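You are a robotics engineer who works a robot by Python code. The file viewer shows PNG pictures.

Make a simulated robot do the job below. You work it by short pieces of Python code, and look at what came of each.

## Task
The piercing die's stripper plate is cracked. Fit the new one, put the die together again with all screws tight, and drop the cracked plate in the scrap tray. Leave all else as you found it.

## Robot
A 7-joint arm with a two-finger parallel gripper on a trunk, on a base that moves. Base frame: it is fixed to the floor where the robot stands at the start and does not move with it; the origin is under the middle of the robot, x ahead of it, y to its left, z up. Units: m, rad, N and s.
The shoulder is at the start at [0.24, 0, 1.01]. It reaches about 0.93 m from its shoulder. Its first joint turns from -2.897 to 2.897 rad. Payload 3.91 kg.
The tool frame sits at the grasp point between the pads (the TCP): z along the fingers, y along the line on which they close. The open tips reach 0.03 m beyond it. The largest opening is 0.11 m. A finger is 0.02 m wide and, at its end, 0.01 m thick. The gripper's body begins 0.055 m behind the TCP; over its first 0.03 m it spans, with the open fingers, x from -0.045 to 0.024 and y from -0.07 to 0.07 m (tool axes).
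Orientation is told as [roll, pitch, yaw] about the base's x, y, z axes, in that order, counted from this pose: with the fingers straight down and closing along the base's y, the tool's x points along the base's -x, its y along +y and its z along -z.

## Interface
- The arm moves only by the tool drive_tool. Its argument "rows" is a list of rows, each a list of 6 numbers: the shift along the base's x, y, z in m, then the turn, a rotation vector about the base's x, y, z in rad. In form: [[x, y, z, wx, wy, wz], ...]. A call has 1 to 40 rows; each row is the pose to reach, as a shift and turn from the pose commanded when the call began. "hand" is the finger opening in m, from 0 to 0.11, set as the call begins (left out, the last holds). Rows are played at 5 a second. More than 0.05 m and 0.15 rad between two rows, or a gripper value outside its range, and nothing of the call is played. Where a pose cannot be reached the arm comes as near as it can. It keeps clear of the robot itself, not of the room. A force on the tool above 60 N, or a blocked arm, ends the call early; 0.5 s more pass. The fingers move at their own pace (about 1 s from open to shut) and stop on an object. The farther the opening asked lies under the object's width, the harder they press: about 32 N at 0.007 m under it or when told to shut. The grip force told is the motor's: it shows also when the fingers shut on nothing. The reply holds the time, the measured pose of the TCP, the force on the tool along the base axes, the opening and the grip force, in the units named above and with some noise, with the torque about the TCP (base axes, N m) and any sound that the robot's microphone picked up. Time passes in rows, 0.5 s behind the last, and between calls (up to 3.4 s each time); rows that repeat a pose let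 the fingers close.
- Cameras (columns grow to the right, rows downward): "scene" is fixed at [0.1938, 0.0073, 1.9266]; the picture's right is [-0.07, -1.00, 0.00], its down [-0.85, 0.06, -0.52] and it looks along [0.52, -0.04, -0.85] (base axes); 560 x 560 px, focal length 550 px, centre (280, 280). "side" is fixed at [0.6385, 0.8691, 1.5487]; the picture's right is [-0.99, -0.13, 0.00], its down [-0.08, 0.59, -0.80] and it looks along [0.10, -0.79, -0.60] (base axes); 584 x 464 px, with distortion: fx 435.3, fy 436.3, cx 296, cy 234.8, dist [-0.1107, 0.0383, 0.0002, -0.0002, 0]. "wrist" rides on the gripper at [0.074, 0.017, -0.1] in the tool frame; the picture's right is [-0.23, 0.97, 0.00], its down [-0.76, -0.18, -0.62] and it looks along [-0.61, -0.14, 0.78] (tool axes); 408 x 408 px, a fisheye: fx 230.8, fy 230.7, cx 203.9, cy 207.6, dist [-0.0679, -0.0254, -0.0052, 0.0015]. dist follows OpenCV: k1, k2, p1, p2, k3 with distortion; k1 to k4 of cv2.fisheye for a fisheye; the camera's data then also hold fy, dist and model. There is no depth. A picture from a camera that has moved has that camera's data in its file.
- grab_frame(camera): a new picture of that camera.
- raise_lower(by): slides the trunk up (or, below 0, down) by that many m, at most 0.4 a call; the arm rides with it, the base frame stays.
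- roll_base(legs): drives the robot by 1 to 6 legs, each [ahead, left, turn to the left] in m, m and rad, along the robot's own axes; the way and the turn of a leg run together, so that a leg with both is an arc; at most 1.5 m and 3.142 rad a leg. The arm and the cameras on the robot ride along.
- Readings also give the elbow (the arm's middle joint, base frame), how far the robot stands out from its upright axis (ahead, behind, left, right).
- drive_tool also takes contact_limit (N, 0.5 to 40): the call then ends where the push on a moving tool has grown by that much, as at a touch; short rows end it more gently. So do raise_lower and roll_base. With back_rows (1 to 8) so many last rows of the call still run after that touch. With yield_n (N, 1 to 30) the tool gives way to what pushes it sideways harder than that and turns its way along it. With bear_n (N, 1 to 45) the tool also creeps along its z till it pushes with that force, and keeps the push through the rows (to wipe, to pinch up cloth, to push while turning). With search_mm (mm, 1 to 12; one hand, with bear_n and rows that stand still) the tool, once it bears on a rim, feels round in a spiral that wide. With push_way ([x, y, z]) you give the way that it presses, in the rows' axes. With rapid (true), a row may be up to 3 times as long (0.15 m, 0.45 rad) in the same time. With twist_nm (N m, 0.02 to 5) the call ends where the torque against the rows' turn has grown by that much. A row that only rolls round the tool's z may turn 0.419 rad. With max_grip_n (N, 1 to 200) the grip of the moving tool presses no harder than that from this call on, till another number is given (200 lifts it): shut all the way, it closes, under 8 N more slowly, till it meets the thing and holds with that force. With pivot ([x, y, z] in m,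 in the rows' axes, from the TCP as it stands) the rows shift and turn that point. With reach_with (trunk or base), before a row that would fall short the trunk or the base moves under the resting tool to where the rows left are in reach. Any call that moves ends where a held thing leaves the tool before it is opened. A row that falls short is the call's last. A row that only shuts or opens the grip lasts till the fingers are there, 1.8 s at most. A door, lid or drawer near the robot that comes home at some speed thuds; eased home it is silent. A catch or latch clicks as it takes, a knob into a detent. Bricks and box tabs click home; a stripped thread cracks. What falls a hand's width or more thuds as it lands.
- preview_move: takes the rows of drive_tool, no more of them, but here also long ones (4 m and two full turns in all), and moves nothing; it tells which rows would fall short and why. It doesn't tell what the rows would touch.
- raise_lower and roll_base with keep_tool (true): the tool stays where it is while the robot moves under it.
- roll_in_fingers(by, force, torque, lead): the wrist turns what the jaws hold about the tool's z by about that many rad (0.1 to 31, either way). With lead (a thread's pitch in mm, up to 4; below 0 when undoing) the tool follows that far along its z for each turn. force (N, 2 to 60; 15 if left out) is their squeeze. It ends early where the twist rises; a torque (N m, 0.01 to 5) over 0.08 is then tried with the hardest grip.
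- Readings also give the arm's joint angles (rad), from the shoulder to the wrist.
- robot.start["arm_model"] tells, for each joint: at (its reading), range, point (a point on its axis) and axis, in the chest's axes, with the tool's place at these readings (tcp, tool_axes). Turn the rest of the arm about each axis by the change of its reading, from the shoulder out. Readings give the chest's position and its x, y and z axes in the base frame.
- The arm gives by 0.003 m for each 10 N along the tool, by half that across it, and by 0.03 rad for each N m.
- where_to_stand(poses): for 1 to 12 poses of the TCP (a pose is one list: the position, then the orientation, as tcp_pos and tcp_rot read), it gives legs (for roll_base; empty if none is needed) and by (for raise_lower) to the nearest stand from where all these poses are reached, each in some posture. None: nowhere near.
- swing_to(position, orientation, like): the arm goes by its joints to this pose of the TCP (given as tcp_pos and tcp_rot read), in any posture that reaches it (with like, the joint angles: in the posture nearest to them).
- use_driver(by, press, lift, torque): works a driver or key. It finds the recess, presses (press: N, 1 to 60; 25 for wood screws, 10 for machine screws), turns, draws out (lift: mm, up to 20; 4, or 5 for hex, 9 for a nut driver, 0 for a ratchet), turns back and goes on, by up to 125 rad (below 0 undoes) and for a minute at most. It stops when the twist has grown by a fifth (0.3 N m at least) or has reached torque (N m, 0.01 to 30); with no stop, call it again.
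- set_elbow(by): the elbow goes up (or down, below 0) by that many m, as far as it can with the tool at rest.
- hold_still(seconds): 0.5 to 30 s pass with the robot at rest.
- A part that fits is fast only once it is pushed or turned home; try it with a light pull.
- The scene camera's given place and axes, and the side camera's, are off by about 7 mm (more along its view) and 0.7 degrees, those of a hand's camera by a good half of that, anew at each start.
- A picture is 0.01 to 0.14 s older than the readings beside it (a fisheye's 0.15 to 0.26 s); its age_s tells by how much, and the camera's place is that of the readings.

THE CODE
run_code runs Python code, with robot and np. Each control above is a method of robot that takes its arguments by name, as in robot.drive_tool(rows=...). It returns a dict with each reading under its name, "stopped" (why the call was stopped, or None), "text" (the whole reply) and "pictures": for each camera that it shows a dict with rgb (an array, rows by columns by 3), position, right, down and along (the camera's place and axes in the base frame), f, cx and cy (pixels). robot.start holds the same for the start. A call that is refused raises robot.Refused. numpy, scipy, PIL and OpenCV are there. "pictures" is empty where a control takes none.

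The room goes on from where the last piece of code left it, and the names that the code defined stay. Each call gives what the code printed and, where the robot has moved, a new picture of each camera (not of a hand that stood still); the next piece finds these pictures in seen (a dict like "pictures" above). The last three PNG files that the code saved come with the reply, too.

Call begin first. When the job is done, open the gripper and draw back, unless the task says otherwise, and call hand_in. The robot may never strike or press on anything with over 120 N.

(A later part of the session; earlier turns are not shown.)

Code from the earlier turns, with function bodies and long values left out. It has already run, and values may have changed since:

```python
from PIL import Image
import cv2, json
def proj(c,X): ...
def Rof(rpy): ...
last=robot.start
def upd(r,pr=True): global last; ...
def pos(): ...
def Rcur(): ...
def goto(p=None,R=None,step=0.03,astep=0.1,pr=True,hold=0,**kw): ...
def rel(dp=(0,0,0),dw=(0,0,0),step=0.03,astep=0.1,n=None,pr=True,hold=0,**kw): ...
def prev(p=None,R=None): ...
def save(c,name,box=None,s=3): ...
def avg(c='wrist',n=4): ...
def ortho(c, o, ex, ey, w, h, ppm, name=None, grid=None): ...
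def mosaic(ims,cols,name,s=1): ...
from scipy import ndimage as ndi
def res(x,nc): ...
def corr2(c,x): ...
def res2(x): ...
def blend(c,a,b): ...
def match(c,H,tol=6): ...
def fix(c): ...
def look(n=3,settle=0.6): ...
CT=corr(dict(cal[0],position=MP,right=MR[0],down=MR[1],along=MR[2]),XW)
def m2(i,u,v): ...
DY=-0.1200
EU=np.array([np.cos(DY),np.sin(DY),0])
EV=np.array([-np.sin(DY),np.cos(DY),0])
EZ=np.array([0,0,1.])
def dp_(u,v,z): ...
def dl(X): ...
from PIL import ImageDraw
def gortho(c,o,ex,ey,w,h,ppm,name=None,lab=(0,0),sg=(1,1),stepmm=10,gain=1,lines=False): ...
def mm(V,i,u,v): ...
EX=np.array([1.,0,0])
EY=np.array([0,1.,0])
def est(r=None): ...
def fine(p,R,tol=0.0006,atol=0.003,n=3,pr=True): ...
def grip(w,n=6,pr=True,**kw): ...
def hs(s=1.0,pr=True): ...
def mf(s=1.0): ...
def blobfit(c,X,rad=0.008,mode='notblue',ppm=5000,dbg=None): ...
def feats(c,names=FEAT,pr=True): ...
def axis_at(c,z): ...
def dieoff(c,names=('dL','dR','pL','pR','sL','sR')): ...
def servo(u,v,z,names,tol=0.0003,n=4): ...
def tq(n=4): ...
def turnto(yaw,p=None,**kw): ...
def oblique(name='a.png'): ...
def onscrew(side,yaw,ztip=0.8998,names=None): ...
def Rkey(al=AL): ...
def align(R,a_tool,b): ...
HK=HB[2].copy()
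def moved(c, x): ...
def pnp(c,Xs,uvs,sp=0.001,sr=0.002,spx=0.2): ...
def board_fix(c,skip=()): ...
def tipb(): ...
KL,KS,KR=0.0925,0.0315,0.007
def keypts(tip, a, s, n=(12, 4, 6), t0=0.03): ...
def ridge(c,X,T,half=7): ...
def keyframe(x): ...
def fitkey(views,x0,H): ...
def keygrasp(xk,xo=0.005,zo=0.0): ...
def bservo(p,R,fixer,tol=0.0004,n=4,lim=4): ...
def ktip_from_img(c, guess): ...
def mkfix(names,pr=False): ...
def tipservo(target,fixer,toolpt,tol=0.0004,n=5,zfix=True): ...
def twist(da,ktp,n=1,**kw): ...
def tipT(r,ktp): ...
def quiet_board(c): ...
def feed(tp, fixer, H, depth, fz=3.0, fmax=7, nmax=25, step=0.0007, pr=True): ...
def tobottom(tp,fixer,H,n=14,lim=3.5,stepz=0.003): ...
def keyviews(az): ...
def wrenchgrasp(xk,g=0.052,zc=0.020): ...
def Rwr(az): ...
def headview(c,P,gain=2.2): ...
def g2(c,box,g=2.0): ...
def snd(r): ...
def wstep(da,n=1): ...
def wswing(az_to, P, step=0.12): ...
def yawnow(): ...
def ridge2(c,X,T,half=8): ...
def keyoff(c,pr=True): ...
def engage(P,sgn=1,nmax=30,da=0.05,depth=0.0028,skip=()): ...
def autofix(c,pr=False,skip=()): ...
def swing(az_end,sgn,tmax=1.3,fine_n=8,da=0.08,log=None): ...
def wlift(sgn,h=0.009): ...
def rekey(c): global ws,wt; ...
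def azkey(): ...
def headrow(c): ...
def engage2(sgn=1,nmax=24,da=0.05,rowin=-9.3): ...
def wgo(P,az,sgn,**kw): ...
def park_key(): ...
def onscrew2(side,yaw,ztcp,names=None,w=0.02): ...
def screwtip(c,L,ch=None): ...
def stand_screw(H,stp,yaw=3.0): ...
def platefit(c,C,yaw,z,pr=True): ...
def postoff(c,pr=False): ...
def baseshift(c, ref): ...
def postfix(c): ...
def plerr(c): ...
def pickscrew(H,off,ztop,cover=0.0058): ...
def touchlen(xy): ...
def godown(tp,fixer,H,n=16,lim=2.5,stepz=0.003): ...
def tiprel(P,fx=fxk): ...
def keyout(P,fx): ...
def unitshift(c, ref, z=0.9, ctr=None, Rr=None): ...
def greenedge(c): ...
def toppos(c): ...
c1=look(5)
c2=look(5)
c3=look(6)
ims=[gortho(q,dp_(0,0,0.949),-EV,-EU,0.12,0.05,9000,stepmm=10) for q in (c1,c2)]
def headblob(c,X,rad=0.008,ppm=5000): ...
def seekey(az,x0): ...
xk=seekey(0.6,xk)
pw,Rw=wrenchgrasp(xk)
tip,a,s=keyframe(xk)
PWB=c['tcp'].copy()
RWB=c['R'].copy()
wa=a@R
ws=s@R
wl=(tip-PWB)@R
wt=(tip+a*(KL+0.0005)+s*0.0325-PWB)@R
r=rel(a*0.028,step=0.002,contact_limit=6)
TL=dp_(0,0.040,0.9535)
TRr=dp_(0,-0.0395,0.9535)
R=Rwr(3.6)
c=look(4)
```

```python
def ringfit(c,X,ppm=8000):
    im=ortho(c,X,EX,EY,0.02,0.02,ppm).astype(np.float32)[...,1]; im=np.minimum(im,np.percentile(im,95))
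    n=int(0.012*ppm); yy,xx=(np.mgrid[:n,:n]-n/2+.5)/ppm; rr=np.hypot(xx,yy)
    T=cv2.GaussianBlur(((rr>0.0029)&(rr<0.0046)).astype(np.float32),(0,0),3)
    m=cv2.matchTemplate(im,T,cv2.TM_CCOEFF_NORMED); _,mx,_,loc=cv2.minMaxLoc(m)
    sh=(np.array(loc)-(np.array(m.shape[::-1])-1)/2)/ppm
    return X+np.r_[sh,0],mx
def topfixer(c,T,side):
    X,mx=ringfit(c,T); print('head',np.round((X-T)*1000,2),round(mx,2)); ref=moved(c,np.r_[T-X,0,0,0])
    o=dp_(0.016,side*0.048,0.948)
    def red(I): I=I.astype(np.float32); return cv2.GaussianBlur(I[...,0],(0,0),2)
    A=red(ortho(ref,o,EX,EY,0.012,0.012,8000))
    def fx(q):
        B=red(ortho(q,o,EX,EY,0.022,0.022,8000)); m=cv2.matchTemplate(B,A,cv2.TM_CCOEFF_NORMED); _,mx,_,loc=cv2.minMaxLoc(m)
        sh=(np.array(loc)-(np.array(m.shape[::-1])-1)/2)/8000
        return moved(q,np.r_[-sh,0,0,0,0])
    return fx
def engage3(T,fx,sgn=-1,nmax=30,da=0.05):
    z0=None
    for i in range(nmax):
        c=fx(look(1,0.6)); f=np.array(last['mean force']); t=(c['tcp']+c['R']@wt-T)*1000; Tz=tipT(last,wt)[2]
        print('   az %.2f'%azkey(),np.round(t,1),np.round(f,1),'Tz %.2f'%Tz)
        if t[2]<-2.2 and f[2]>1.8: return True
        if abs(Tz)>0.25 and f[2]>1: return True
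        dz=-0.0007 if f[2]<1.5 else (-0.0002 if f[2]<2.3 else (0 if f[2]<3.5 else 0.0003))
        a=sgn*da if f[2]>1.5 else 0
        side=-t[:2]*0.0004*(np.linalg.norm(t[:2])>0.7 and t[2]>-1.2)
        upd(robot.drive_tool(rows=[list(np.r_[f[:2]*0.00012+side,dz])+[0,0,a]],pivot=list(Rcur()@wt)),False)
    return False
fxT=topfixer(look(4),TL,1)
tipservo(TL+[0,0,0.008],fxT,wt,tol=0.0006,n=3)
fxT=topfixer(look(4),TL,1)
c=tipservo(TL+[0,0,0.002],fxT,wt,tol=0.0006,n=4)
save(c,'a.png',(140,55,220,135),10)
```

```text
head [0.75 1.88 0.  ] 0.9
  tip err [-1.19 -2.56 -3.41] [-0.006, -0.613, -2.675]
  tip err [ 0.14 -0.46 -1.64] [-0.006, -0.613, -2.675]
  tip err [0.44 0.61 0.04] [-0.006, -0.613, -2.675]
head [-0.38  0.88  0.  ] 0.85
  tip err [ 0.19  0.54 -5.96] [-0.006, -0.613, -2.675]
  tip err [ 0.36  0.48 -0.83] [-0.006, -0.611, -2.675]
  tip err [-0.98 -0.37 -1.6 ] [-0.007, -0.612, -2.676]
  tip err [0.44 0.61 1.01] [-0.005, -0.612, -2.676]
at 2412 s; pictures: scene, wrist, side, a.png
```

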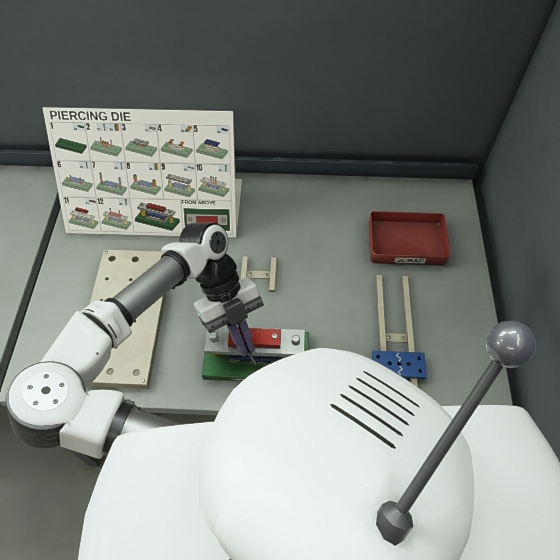

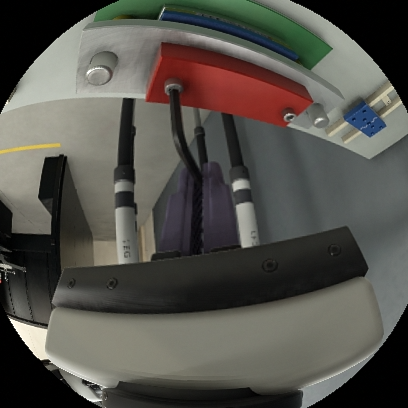

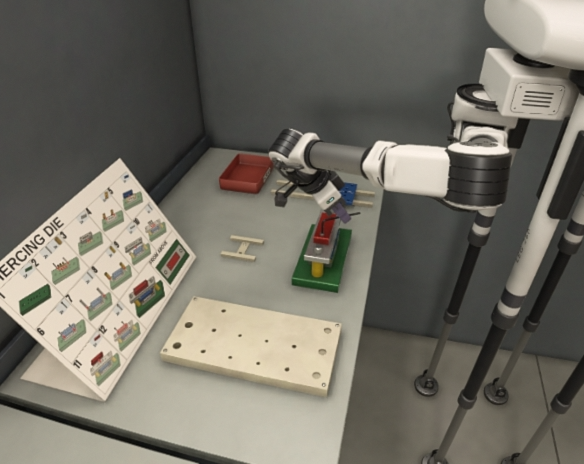

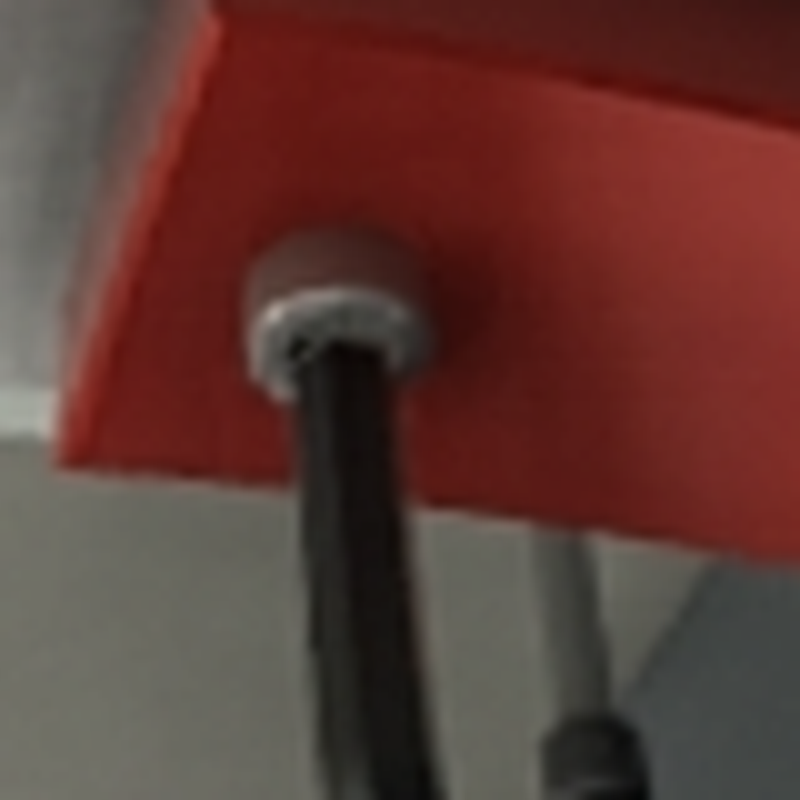

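```python
rel((0.0003,0.0004,0),pr=False)
ok=engage3(TL,fxT); print(ok)
save(look(3),'a.png',(140,55,220,135),10)
```

```text
az 3.61 [0.6 0.2 1.1] [-0.1 -0.2 -0. ] Tz 0.06
   az 3.61 [0.6 0.2 1.1] [-0.   0.2 -0.3] Tz -0.01
   az 3.61 [-0.6  0.3 -0.4] [-0.3  0.1 -0.3] Tz -0.00
   az 3.60 [-0.3  0.  -0.6] [-0.1 -0.8  1.4] Tz 0.01
   az 3.60 [-0.2  0.  -0.6] [-0.1 -1.4  1.3] Tz 0.07
   az 3.60 [-0.3 -0.1 -0.9] [-0.4 -1.1  2.7] Tz -0.03
   az 3.55 [-0.6 -0.3 -1.5] [-1.5 -0.6  4.2] Tz -0.05
   az 3.51 [ 0.2 -0.  -0.6] [ 0.  -0.8  0.5] Tz 0.02
   az 3.51 [ 0.  -0.1 -0.8] [-0.6 -0.3  2.4] Tz 0.02
   az 3.46 [ 0.8  0.3 -0.5] [-0.2 -0.2  3. ] Tz -0.01
   az 3.41 [ 0.6  0.7 -1.6] [-1.   0.4  3.4] Tz 0.01
   az 3.36 [ 0.6  0.5 -1.8] [-0.6  1.2  3.9] Tz -0.00
   az 3.30 [ 0.8  0.3 -1.3] [-0.8  0.6  1.9] Tz 0.02
   az 3.25 [ 0.2  0.6 -1.7] [ 1.6 -0.1  1.8] Tz -0.04
   az 3.20 [-0.8  4.9 -2.7] [0.  0.  2.3] Tz -0.02
True
at 2430 s; pictures: scene, wrist, side, a.png
```

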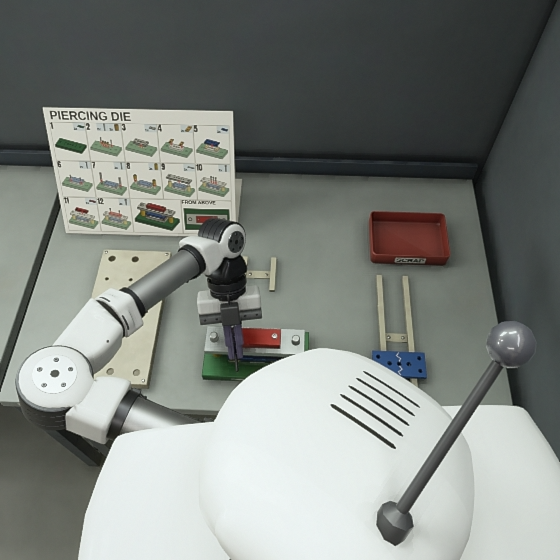

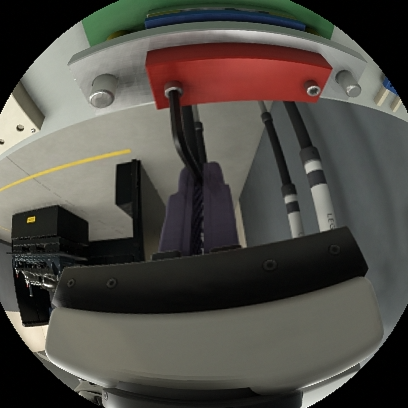

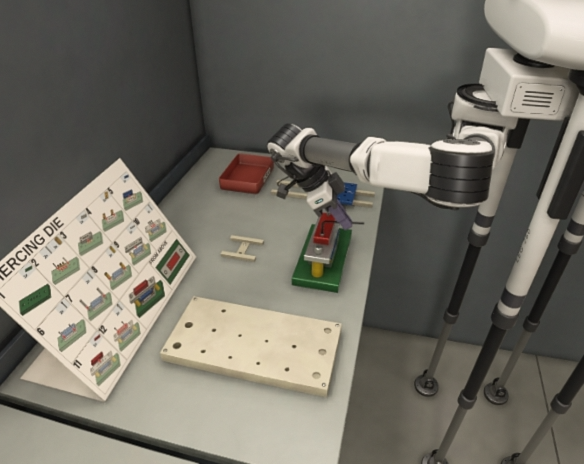

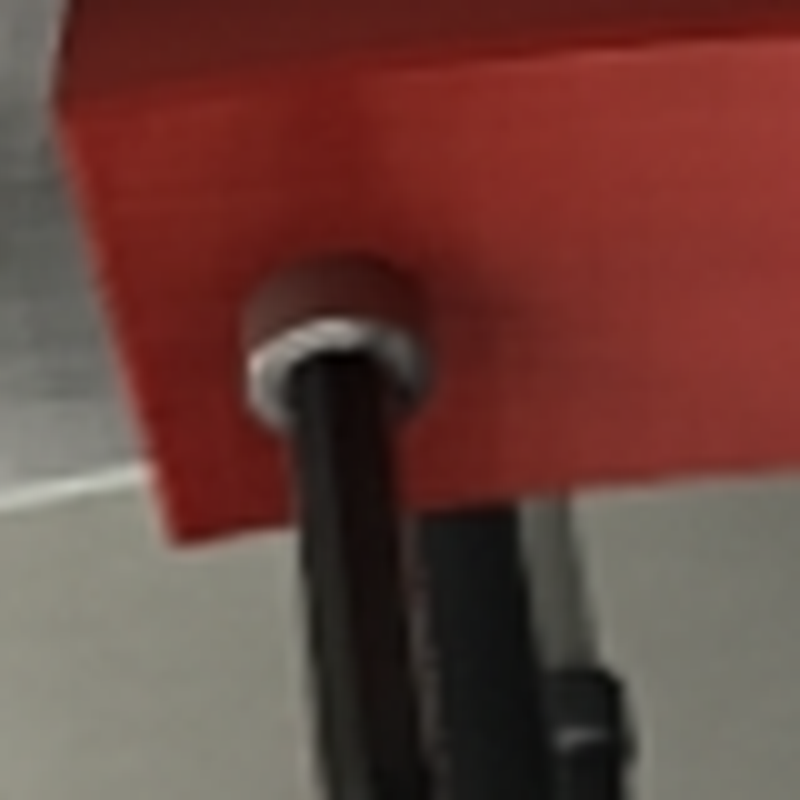

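```python
def rimrow(c):
    g=c['rgb'][...,1].astype(np.float32); u0,v0=proj(CT,wt)
    rr=np.arange(v0-11,v0-0.5,0.1); pr=np.mean([ndi.map_coordinates(g,[rr,np.full_like(rr,u0+k)],order=1) for k in(-1,0,1)],0)
    i=np.argmax(pr); lo=pr[:i+1].min(); return rr[np.argmax(pr>(lo+pr[i])/2)]-v0
def engage4(sgn=-1,nmax=24,da=0.05,rin=-3.2):
    for i in range(nmax):
        c=look(1,0.6); f=np.array(last['mean force']); Tz=tipT(last,wt)[2]; row=rimrow(c)
        print('   az %.2f row %.1f'%(azkey(),row),np.round(f,1),'Tz %.2f'%Tz)
        if row>rin and f[2]>1.8: return True
        if abs(Tz)>0.2 and f[2]>1.5: return True
        dz=-0.0007 if f[2]<1.5 else (-0.0002 if f[2]<2.5 else (0 if f[2]<3.8 else 0.0003))
        a=sgn*da if f[2]>1.5 else 0
        upd(robot.drive_tool(rows=[list(np.r_[f[:2]*0.00012,dz])+[0,0,a]],pivot=list(Rcur()@wt)),False)
    return False
ok=engage4(); print(ok)
save(look(3),'a.png',(140,55,220,135),10)
```

```text
az 3.20 row -4.4 [ 0.5 -0.5  1.9] Tz -0.02
   az 3.16 row -4.4 [ 0.9 -0.6  2.1] Tz -0.00
   az 3.11 row -4.4 [-0.7 -0.9  2.2] Tz -0.04
   az 3.06 row -3.4 [-0.1 -0.2  0.1] Tz 0.02
   az 3.06 row -1.5 [ 0.4  0.1 -0.2] Tz 0.00
   az 3.06 row -1.4 [-0.2  0.2  1.3] Tz 0.01
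   az 3.06 row -1.4 [-2.6  0.3  4. ] Tz 0.02
True
at 2437 s; pictures: scene, wrist, side, a.png
```

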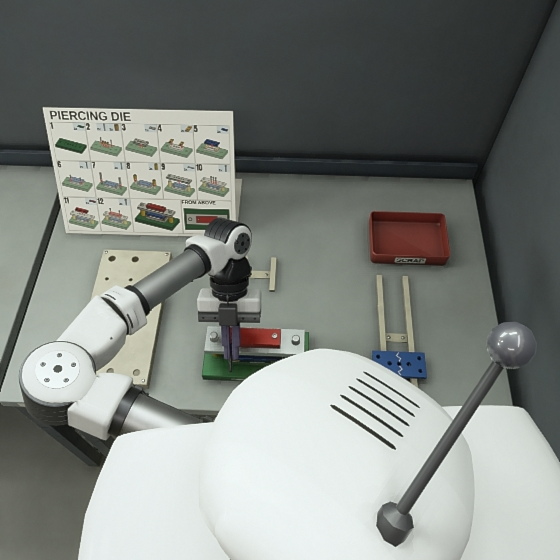

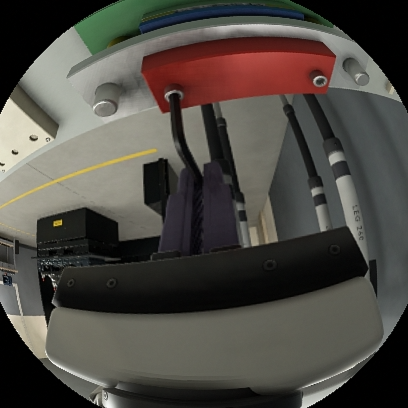

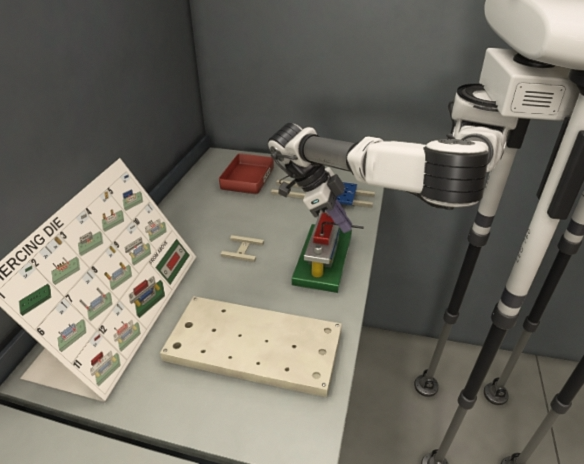

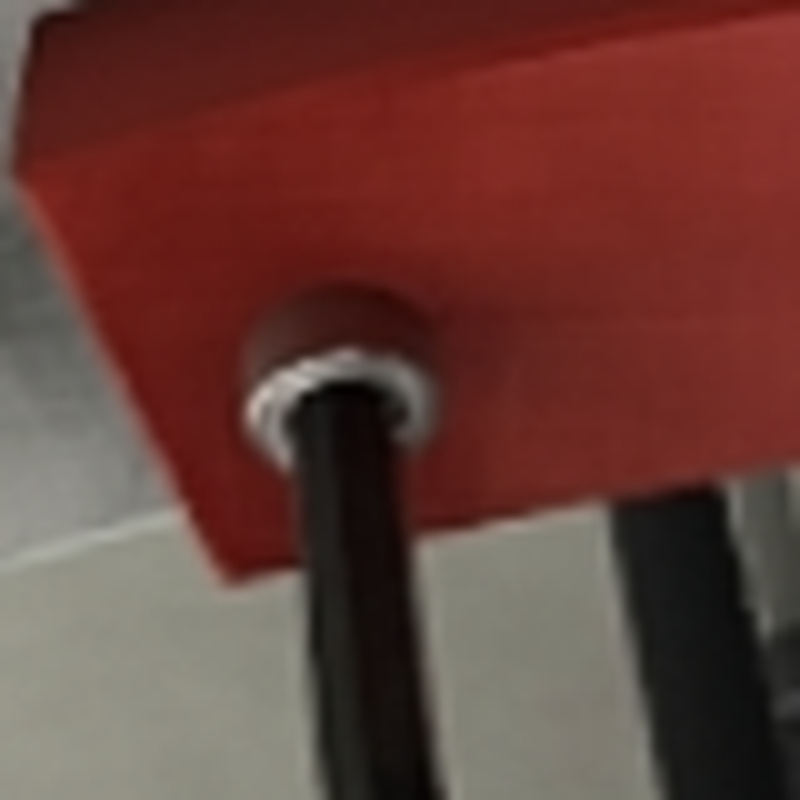

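```python
def testtight(tmax=0.62,n=22,da=0.015):
    a0=azkey()
    for i in range(n):
        f=np.array(last['contact_force'])
        h=np.array([np.cos(yawnow()),np.sin(yawnow()),0])
        d=h*(f@h)*0.00006+EZ*(0.0003 if f[2]>4.5 else (-0.0003 if f[2]<1 else 0))
        r=upd(robot.drive_tool(rows=[list(d)+[0,0,-da]],pivot=list(Rcur()@wt)),False); T=tipT(r,wt)
        print('daz %.3f'%(azkey()-a0),np.round(T,2),r['contact_force'],r['width'],snd(r) or '')
        if T[2]>tmax or r['stopped'] or snd(r): return T[2]
    return T[2]
print(testtight())
```

```text
daz -0.019 [-0.04  0.04 -0.07] [-0.1, 1.0, 4.6] 0.0039 
daz -0.035 [ 0.03 -0.03  0.04] [-0.2, -0.2, 0.5] 0.0039 
daz -0.046 [-0.05  0.04  0.01] [-0.9, 0.2, 3.2] 0.0039 
daz -0.064 [0.03 0.05 0.03] [-0.4, 0.1, 3.3] 0.0039 
daz -0.077 [ 0.05 -0.02  0.05] [-1.3, 0.3, 2.8] 0.0039 
daz -0.094 [ 0.   -0.03  0.04] [-0.1, -0.1, 0.9] 0.0039 
daz -0.109 [0.   0.06 0.05] [-0.5, -0.2, 4.0] 0.0039 
daz -0.125 [0.   0.   0.06] [0.4, -1.2, 1.5] 0.0039 
daz -0.136 [-0.07  0.04  0.03] [1.4, -0.1, 2.3] 0.0039 
daz -0.154 [0.01 0.08 0.05] [1.9, -1.1, 3.0] 0.0039 
daz -0.166 [-0.04  0.1   0.04] [-0.3, -0.1, 3.0] 0.0039 
daz -0.181 [0.   0.15 0.1 ] [0.0, -0.8, 4.4] 0.0039 
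daz -0.195 [-0.05  0.15  0.05] [-0.4, 1.5, 6.1] 0.0039 
daz -0.209 [0.01 0.11 0.1 ] [0.5, 0.2, 2.6] 0.0039 
daz -0.226 [-0.08  0.12  0.11] [0.6, 0.9, 2.6] 0.0039 
daz -0.238 [0.06 0.08 0.15] [1.2, -1.1, 1.0] 0.0039 
daz -0.256 [0.08 0.04 0.13] [-0.1, -0.9, 3.1] 0.0039 
daz -0.269 [0.   0.09 0.1 ] [1.2, -0.4, 1.8] 0.0039 
daz -0.286 [0.06 0.08 0.09] [0.8, -0.5, 3.2] 0.0039 
daz -0.299 [0.05 0.09 0.13] [0.4, -0.3, 3.0] 0.0039 
daz -0.315 [0.05 0.13 0.1 ] [0.6, 0.7, 4.2] 0.0039 
daz -0.329 [0.04 0.14 0.14] [0.4, -0.5, 4.0] 0.0039 
0.14267609996461061
at 2449 s; pictures: scene, wrist, side
```

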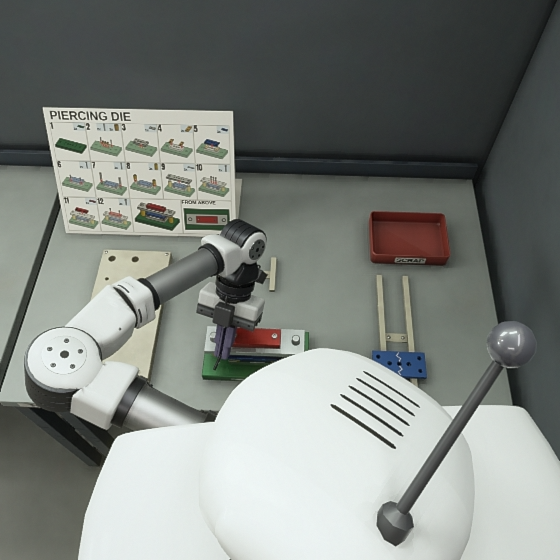

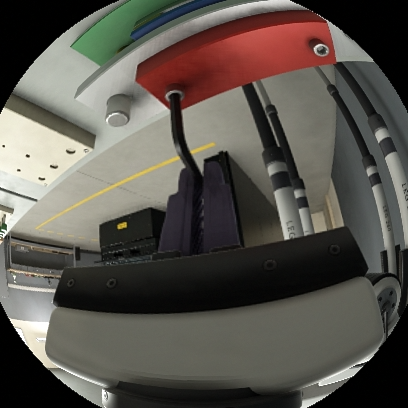

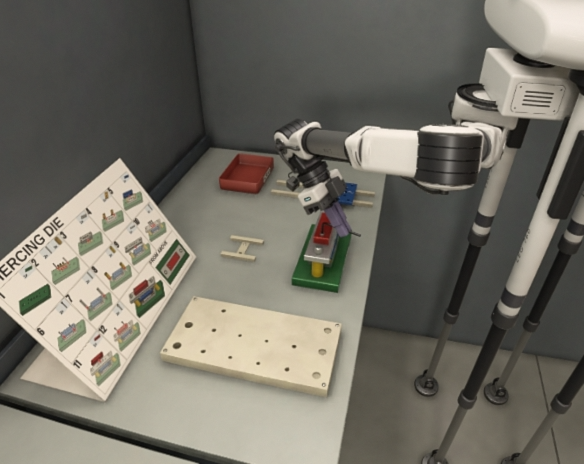

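```python
LOGTL=[]
print(prev(TL-Rwr(1.0)@wt,Rwr(1.0)))
swing(1.3,-1,tmax=0.9,fine_n=2,da=0.08,log=LOGTL)
print(last['joint angles'])
c=look(3); print(rimrow(c)); save(c,'a.png',(110,30,270,190),6)
```

```text
every row is in reach
{'stopped': None, 'text': 'every row is in reach', 'every row is in reach': '', 'pictures': {}}
az 2.703 Ttip [-0.05  0.18  0.09] F [0.7, 1.9, 3.3] w 0.0039  
az 2.669 Ttip [0.06 0.09 0.15] F [-1.8, 0.0, 4.0] w 0.0039  
az 2.588 Ttip [0.   0.11 0.12] F [-1.1, 0.2, 2.8] w 0.0039  
az 2.515 Ttip [0.09 0.05 0.21] F [-1.4, 0.2, 3.7] w 0.0039  
az 2.437 Ttip [0.04 0.11 0.18] F [0.4, 1.1, 4.0] w 0.0039  
az 2.351 Ttip [0.1  0.14 0.17] F [0.3, -1.0, 1.0] w 0.0039  
az 2.270 Ttip [0.04 0.13 0.16] F [0.9, -0.8, -0.6] w 0.0039  
az 2.188 Ttip [0.06 0.12 0.16] F [-0.5, 0.9, 2.9] w 0.0039  
az 2.109 Ttip [0.15 0.13 0.21] F [-0.5, 0.3, 2.9] w 0.0039  
az 2.034 Ttip [0.12 0.13 0.26] F [-1.1, 0.8, 3.0] w 0.0038  
az 1.950 Ttip [0.15 0.11 0.28] F [0.1, 1.2, 3.6] w 0.0038  
az 1.867 Ttip [0.19 0.09 0.27] F [-0.3, 0.4, 5.2] w 0.0038  
az 1.787 Ttip [0.27 0.05 0.33] F [-0.3, -2.3, 3.4] w 0.0038  
az 1.712 Ttip [ 0.23 -0.03  0.35] F [0.3, -0.3, 3.7] w 0.0038  
az 1.632 Ttip [0.19 0.05 0.34] F [0.4, 0.4, 2.7] w 0.0038  
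az 1.555 Ttip [0.24 0.03 0.36] F [0.2, 0.2, 3.5] w 0.0038  
az 1.474 Ttip [0.2  0.01 0.31] F [0.2, -0.3, 3.6] w 0.0038  
az 1.393 Ttip [ 0.36 -0.02  0.34] F [0.3, -1.7, 3.0] w 0.0038  
az 1.312 Ttip [ 0.2  -0.07  0.4 ] F [-1.2, -0.8, 2.6] w 0.0038  
[-1.346, 1.937, 1.649, 2.459, 1.81, 1.698, 0.719]
-1.3000000000005514
at 2465 s; pictures: scene, wrist, side, a.png
```

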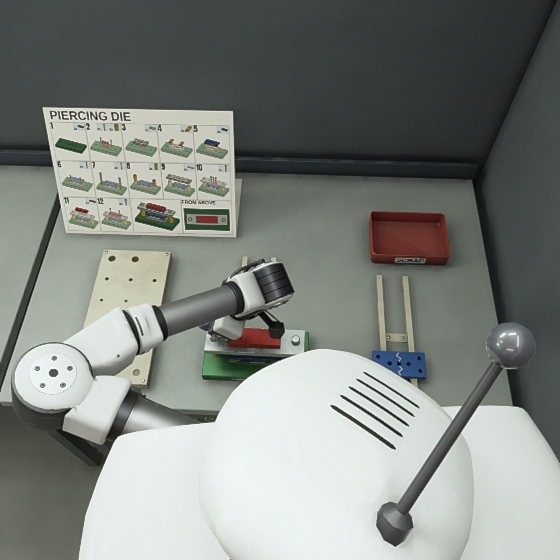

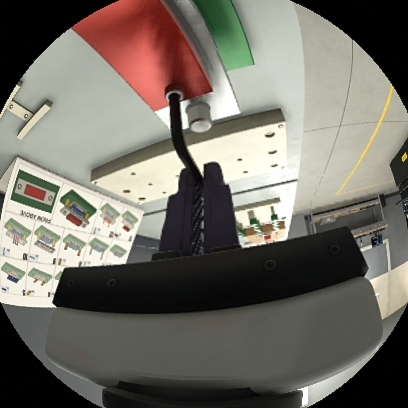

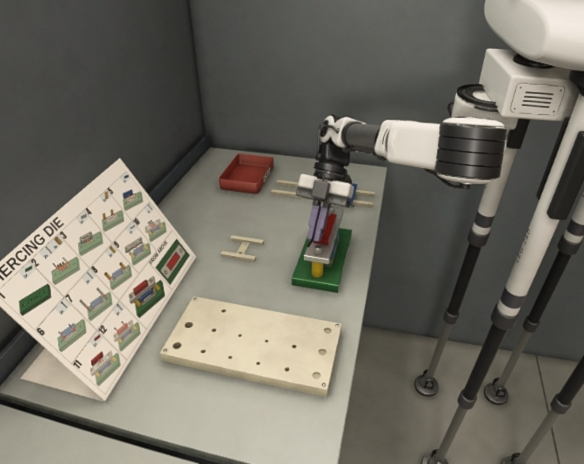

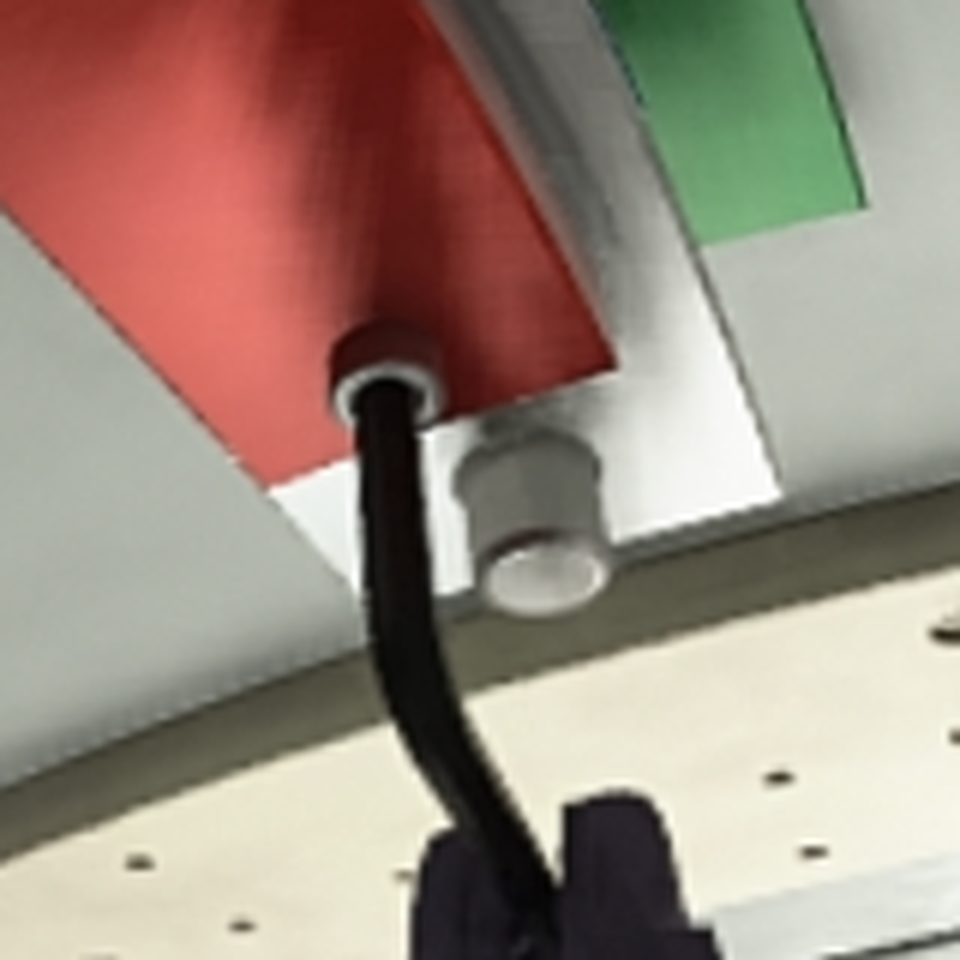

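```python
ok=keyout(TL,None); print(ok)
assert ok
rel((0,0,0.03),step=0.01,pr=False)
wswing(2.5,TL+[0,0,0.05]); wswing(3.7,TRr+[0,0,0.05])
c=look(4); keyoff(c)
R=Rwr(3.7); goto(TRr+[0,0,0.011]-R@wt,R,step=0.01,contact_limit=3)
fxT=topfixer(look(4),TRr,-1)
tipservo(TRr+[0,0,0.008],fxT,wt,tol=0.0006,n=3)
fxT=topfixer(look(4),TRr,-1)
c=tipservo(TRr+[0,0,0.002],fxT,wt,tol=0.0006,n=4)
save(c,'a.png',(140,55,220,135),10)
```

```text
Tz 0.018121416347557907 0.0035
1.9 [0.26, 0.15, -0.32]
2.6 [-0.14, -0.26, 0.01]
3.8 [-0.62, 0.13, -0.25]
4.5 [0.19, -0.32, -0.01]
6.6 [0.02, 0.06, -0.27]
7.5 [-0.32, 0.26, -0.01]
True
y off mm [nan nan nan nan nan nan nan nan nan nan]
t 2487.3 pos [0.6324, -0.0299, 1.012] rot [-0.006, -0.611, -2.579] F [-0.2, 0.5, 0.2] T [0.01, -0.03, 0.03] w 0.0035 g 31.6 stop: None
   >> joints allow a turn about the tool's z of: [4.712, -0.698]
head [0.87 1.25 0.  ] 0.84
  tip err [ 0.77  0.72 -2.08] [-0.006, -0.611, -2.58]
  tip err [-0.97 -0.69 -1.15] [-0.008, -0.61, -2.58]
  tip err [ 0.18 -0.61 -0.7 ] [-0.008, -0.61, -2.58]
head [-0.75  0.38  0.  ] 0.87
  tip err [ 0.18 -0.59 -6.7 ] [-0.008, -0.61, -2.58]
  tip err [ 0.26  0.26 -1.1 ] [-0.008, -0.61, -2.58]
  tip err [ 0.26  0.26 -1.18] [-0.008, -0.61, -2.58]
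  tip err [0.38 0.32 0.05] [-0.006, -0.61, -2.581]
at 2495 s; pictures: scene, wrist, side, a.png
```

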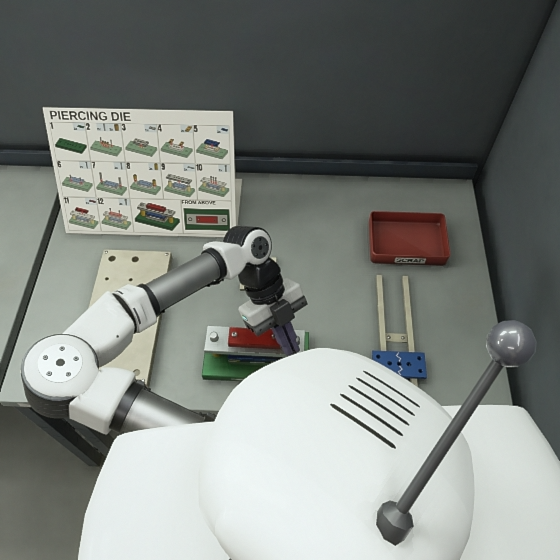

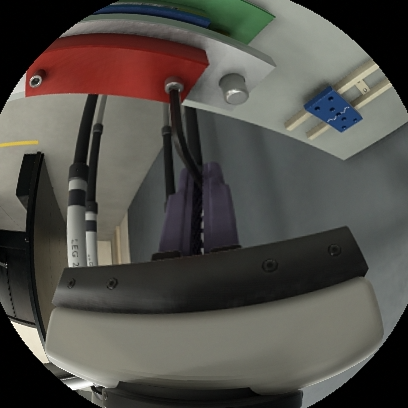

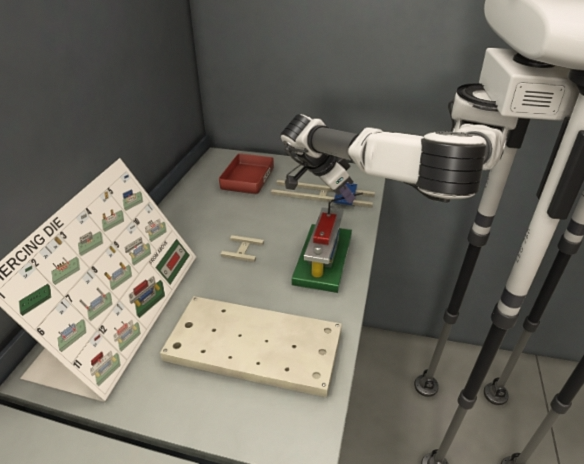

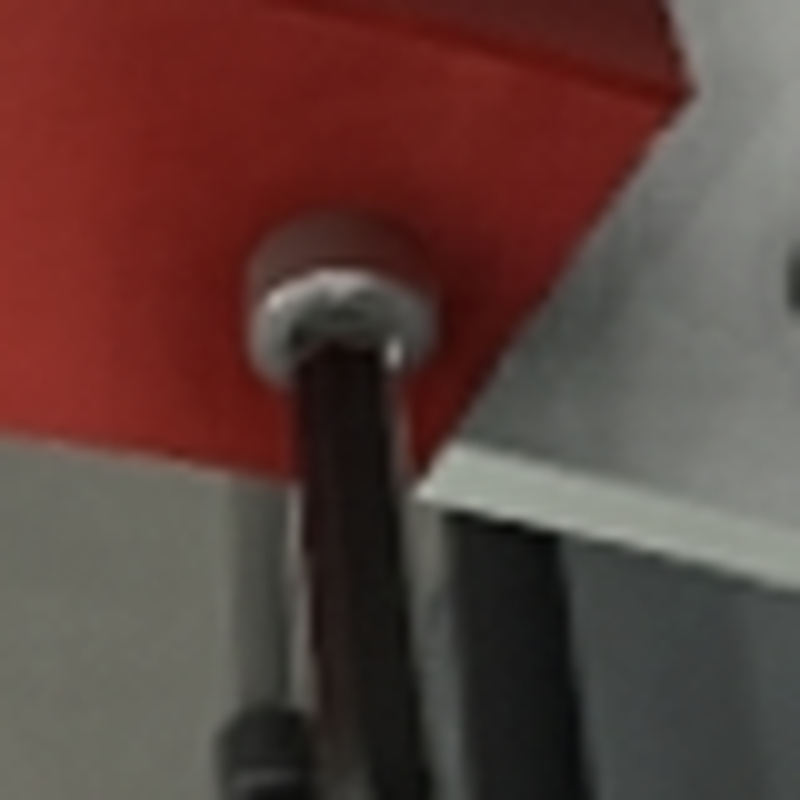

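```python
ok=engage4(nmax=32,rin=-2.2); print(ok)
if ok: print(testtight(tmax=0.6,n=20))
save(look(3),'a.png',(140,55,220,135),10)
```

```text
az 3.70 row -9.2 [-0.1 -0.3 -0.2] Tz 0.02
   az 3.70 row -8.3 [ 0.2 -0.  -0.8] Tz 0.04
   az 3.70 row -8.3 [ 0.2 -0.2 -0.3] Tz 0.02
   az 3.70 row -6.4 [ 0.1 -0.2 -0.1] Tz -0.02
   az 3.70 row -6.4 [-0.3  0.1 -0.4] Tz -0.02
   az 3.70 row -5.4 [ 0.  -0.2  0. ] Tz 0.04
   az 3.70 row -4.5 [-0.8  0.3  2.7] Tz -0.06
   az 3.65 row -4.4 [-1.   1.2  3.4] Tz -0.01
   az 3.60 row -4.4 [-1.  -0.6  3.4] Tz -0.00
   az 3.55 row -4.4 [-1.9 -0.4  3.2] Tz -0.00
   az 3.50 row -4.4 [-0.8  0.6  3.3] Tz -0.04
   az 3.45 row -4.4 [-1.4  0.4  2.3] Tz -0.02
   az 3.40 row -4.4 [-0.7 -0.5  2.4] Tz -0.02
   az 3.35 row -4.4 [-0.6 -0.1  4.4] Tz -0.05
   az 3.30 row -4.5 [ 0.7 -0.6  0.5] Tz -0.02
   az 3.30 row -4.4 [-0.2 -0.5  2.3] Tz 0.01
   az 3.25 row -4.4 [-1.1 -0.3  4.3] Tz 0.03
   az 3.20 row -4.4 [-0.7  0.5  2.6] Tz 0.02
   az 3.15 row -4.4 [-1.7  0.1  3.2] Tz 0.03
   az 3.10 row -3.2 [1.8 0.2 1.3] Tz 0.03
   az 3.11 row -2.7 [ 0.8 -0.1  0.6] Tz -0.01
   az 3.10 row -1.7 [ 0.1 -0.3  0.8] Tz -0.05
   az 3.11 row -1.3 [-0.5  0.3  3. ] Tz -0.06
True
daz -0.017 [-0.01 -0.02 -0.01] [0.6, 0.2, 4.0] 0.0035 
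daz -0.034 [ 0.03 -0.01  0.05] [-0.5, -0.7, 1.2] 0.0035 
daz -0.045 [-0.01 -0.03 -0.03] [1.8, 0.7, -0.2] 0.0035 
daz -0.063 [-0.02  0.   -0.01] [1.1, 0.7, 1.4] 0.0035 
daz -0.073 [-0.02  0.   -0.03] [0.0, 2.0, 3.2] 0.0035 
daz -0.091 [ 0.   -0.1   0.02] [-0.6, 1.1, -0.4] 0.0035 
daz -0.107 [-0.    0.02 -0.01] [-0.3, 0.6, 3.4] 0.0035 
daz -0.115 [ 0.03 -0.07  0.06] [-1.5, 1.0, 3.7] 0.0035 
daz -0.138 [ 0.04 -0.03  0.04] [-1.9, 1.1, 4.0] 0.0035 
daz -0.150 [-0.01  0.05  0.04] [-0.5, 0.0, 5.0] 0.0035 
daz -0.167 [-0.02  0.02  0.06] [-0.3, 1.0, 3.8] 0.0035 
daz -0.181 [0.03 0.01 0.15] [-1.5, -1.3, 2.9] 0.0035 
daz -0.196 [0.04 0.12 0.06] [0.4, -0.8, 2.7] 0.0035 
daz -0.212 [-0.05  0.13  0.07] [0.5, 0.7, 3.7] 0.0035 
daz -0.229 [-0.03  0.11  0.07] [-0.6, 1.1, 3.6] 0.0035 
daz -0.241 [0.05 0.09 0.16] [-0.4, -0.2, 3.7] 0.0035 
daz -0.255 [0.02 0.13 0.1 ] [2.0, 0.3, 2.9] 0.0035 
daz -0.270 [-0.01  0.08  0.07] [0.6, 0.6, 1.6] 0.0035 
daz -0.283 [-0.    0.13  0.11] [1.3, -0.1, 2.6] 0.0035 
daz -0.300 [-0.02  0.15  0.11] [0.8, 0.4, 3.3] 0.0035 
0.11348767782932107
at 2530 s; pictures: scene, wrist, side, a.png
```

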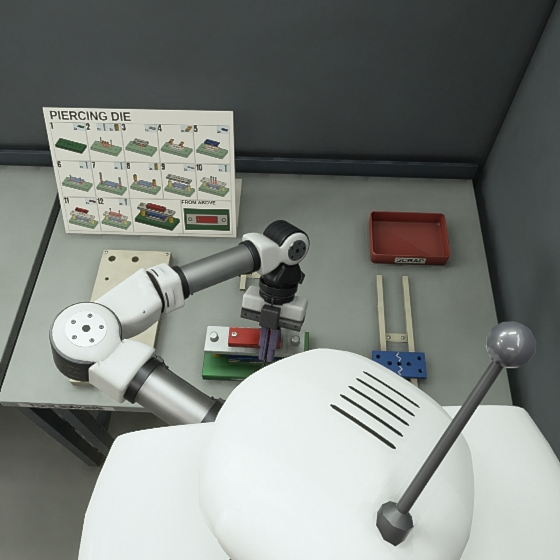

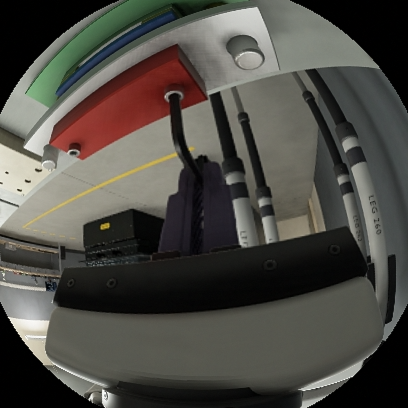

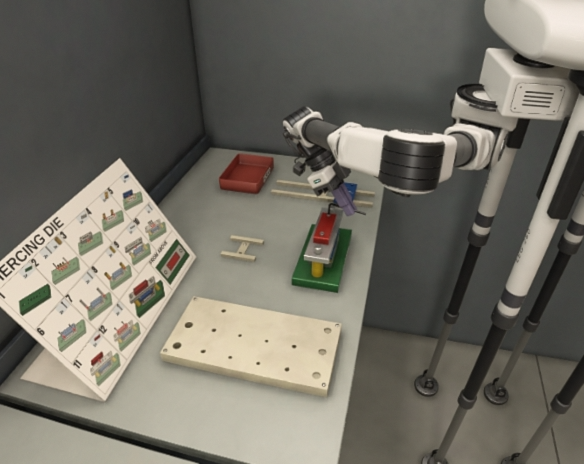

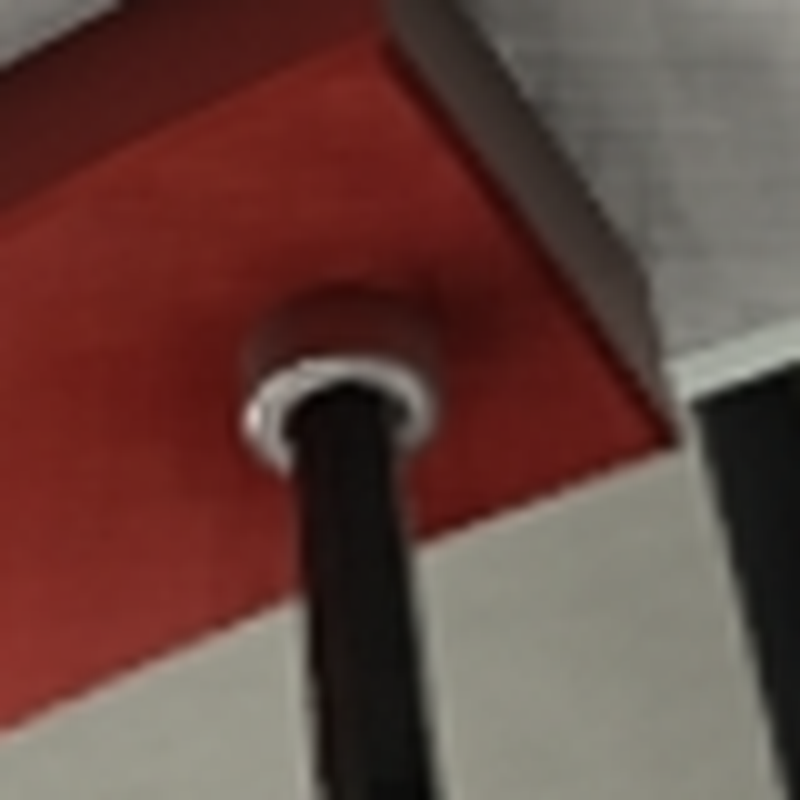

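```python
import glob,os
print(sorted(glob.glob('*.png')))
def allpics():
    out=[]
    for k,v in list(globals().items()):
        if isinstance(v,dict) and 'rgb' in v: out.append((k,v))
        elif isinstance(v,list) and len(v) and isinstance(v[0],dict) and 'rgb' in v[0]: out+= [('%s[%d]'%(k,i),q) for i,q in enumerate(v)]
    return out
for k,q in allpics():
    if q['rgb'].shape[0]==408 and q['position'][0]>0.8 and q['position'][1]>0.0: print(k,np.round(q['position'],2),np.round(q['along'],2))
s=avg('scene',8); save(s,'a.png',(40,100,245,245),7)
```

```text
['a.png', 'b.png', 'c.png']
cal[5] [0.83 0.27 1.07] [-0.41  0.46 -0.79]
cal[6] [0.84 0.3  1.06] [-0.58  0.22 -0.79]
cal[7] [0.8  0.31 1.13] [-0.37  0.2  -0.91]
cal[8] [0.86 0.33 1.07] [-0.66 -0.13 -0.74]
cal[9] [0.82 0.37 1.06] [-0.2  -0.59 -0.78]
cal[10] [0.83 0.39 1.1 ] [-0.23 -0.73 -0.64]
allv[5] [0.83 0.27 1.07] [-0.41  0.46 -0.79]
allv[6] [0.84 0.3  1.06] [-0.58  0.22 -0.79]
allv[7] [0.8  0.31 1.13] [-0.37  0.2  -0.91]
allv[8] [0.86 0.33 1.07] [-0.66 -0.13 -0.74]
allv[9] [0.82 0.37 1.06] [-0.2  -0.59 -0.78]
allv[10] [0.83 0.39 1.1 ] [-0.23 -0.73 -0.64]
KV[2] [0.81 0.04 1.03] [ 0.61 -0.14 -0.78]
KB[2] [0.84 0.29 1.1 ] [-0.58  0.22 -0.78]
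ctipt [0.86 0.26 1.06] [-0.58  0.22 -0.78]
V[0] [0.82 0.21 1.04] [-0.37  0.79 -0.48]
cw2 [0.85 0.24 0.96] [-0.8   0.53 -0.29]
cs [0.92 0.31 1.04] [-0.58  0.23 -0.78]
VS[0] [0.87 0.34 1.1 ] [-0.58  0.23 -0.78]
VS[1] [0.94 0.34 1.06] [-0.86  0.27 -0.44]
VS[2] [0.83 0.51 1.06] [-0.27 -0.86 -0.44]
at 2530 s; pictures: a.png
```

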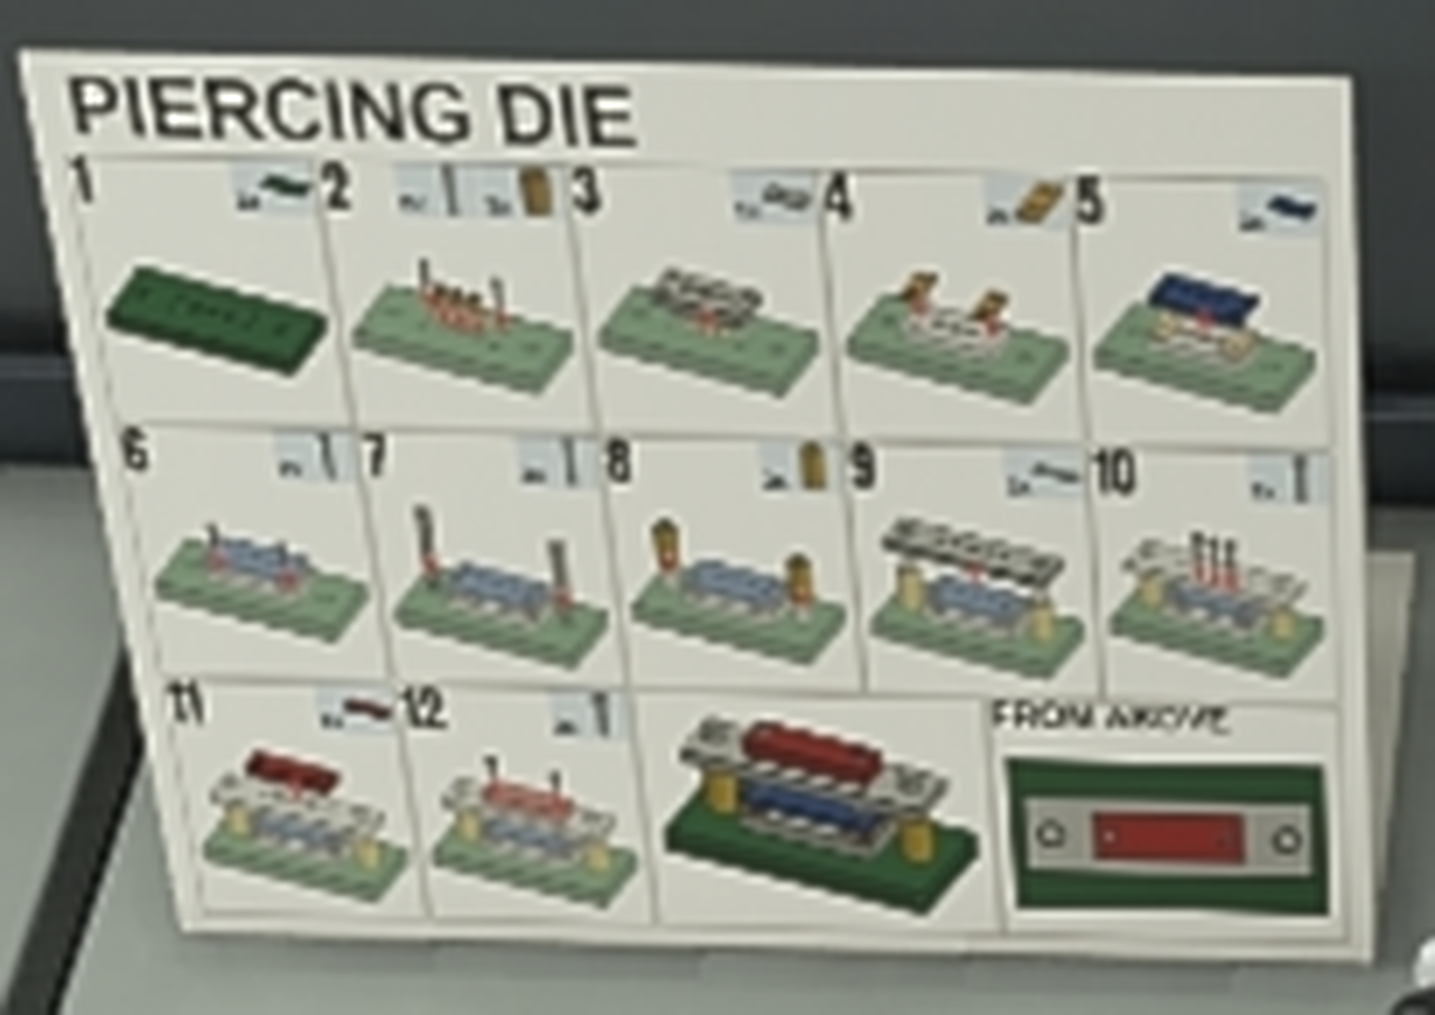

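```python
LOGTR=[]
swing(1.45,-1,tmax=0.42,fine_n=0,da=0.08,log=LOGTR)
print(last['joint angles'])
c=look(3); print(rimrow(c)); save(c,'a.png',(110,30,270,190),6)
```

```text
az 2.726 Ttip [-0.    0.14  0.1 ] F [-0.2, 0.9, 4.4] w 0.0035  
az 2.648 Ttip [0.09 0.14 0.17] F [-0.3, -1.7, 4.5] w 0.0035  
az 2.572 Ttip [0.05 0.08 0.18] F [0.3, 0.6, 1.3] w 0.0035  
az 2.498 Ttip [-0.06  0.16  0.12] F [-0.1, 2.3, 3.4] w 0.0035  
az 2.416 Ttip [0.02 0.1  0.18] F [1.2, 1.8, 2.7] w 0.004  
az 2.330 Ttip [0.13 0.08 0.23] F [0.7, -0.3, 0.7] w 0.004  
az 2.251 Ttip [0.09 0.08 0.2 ] F [-0.5, -0.7, 2.3] w 0.0039  
az 2.175 Ttip [0.12 0.08 0.25] F [0.1, 1.2, 3.9] w 0.0039  
az 2.094 Ttip [0.1  0.05 0.27] F [-1.4, 1.1, 2.6] w 0.0039  
az 2.010 Ttip [0.25 0.16 0.26] F [-0.3, -0.8, 3.2] w 0.0039  
az 1.933 Ttip [0.19 0.13 0.24] F [0.5, 2.0, 6.7] w 0.0039  
az 1.856 Ttip [0.19 0.12 0.26] F [0.2, -0.5, 3.0] w 0.0039  
az 1.772 Ttip [0.22 0.09 0.28] F [1.1, 0.7, 3.9] w 0.0039  
az 1.695 Ttip [0.3  0.09 0.34] F [0.4, 0.9, 3.6] w 0.0039  
az 1.612 Ttip [ 0.22 -0.    0.35] F [-0.5, -1.4, 0.3] w 0.0039  
az 1.530 Ttip [0.26 0.01 0.34] F [0.5, -0.5, 3.4] w 0.0039  
az 1.455 Ttip [ 0.14 -0.02  0.32] F [0.2, 0.0, 3.0] w 0.0039  
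[-1.079, 1.951, 1.649, 2.45, 1.595, 1.812, 0.353]
-1.6000000000005343
at 2543 s; pictures: scene, wrist, side, a.png
```

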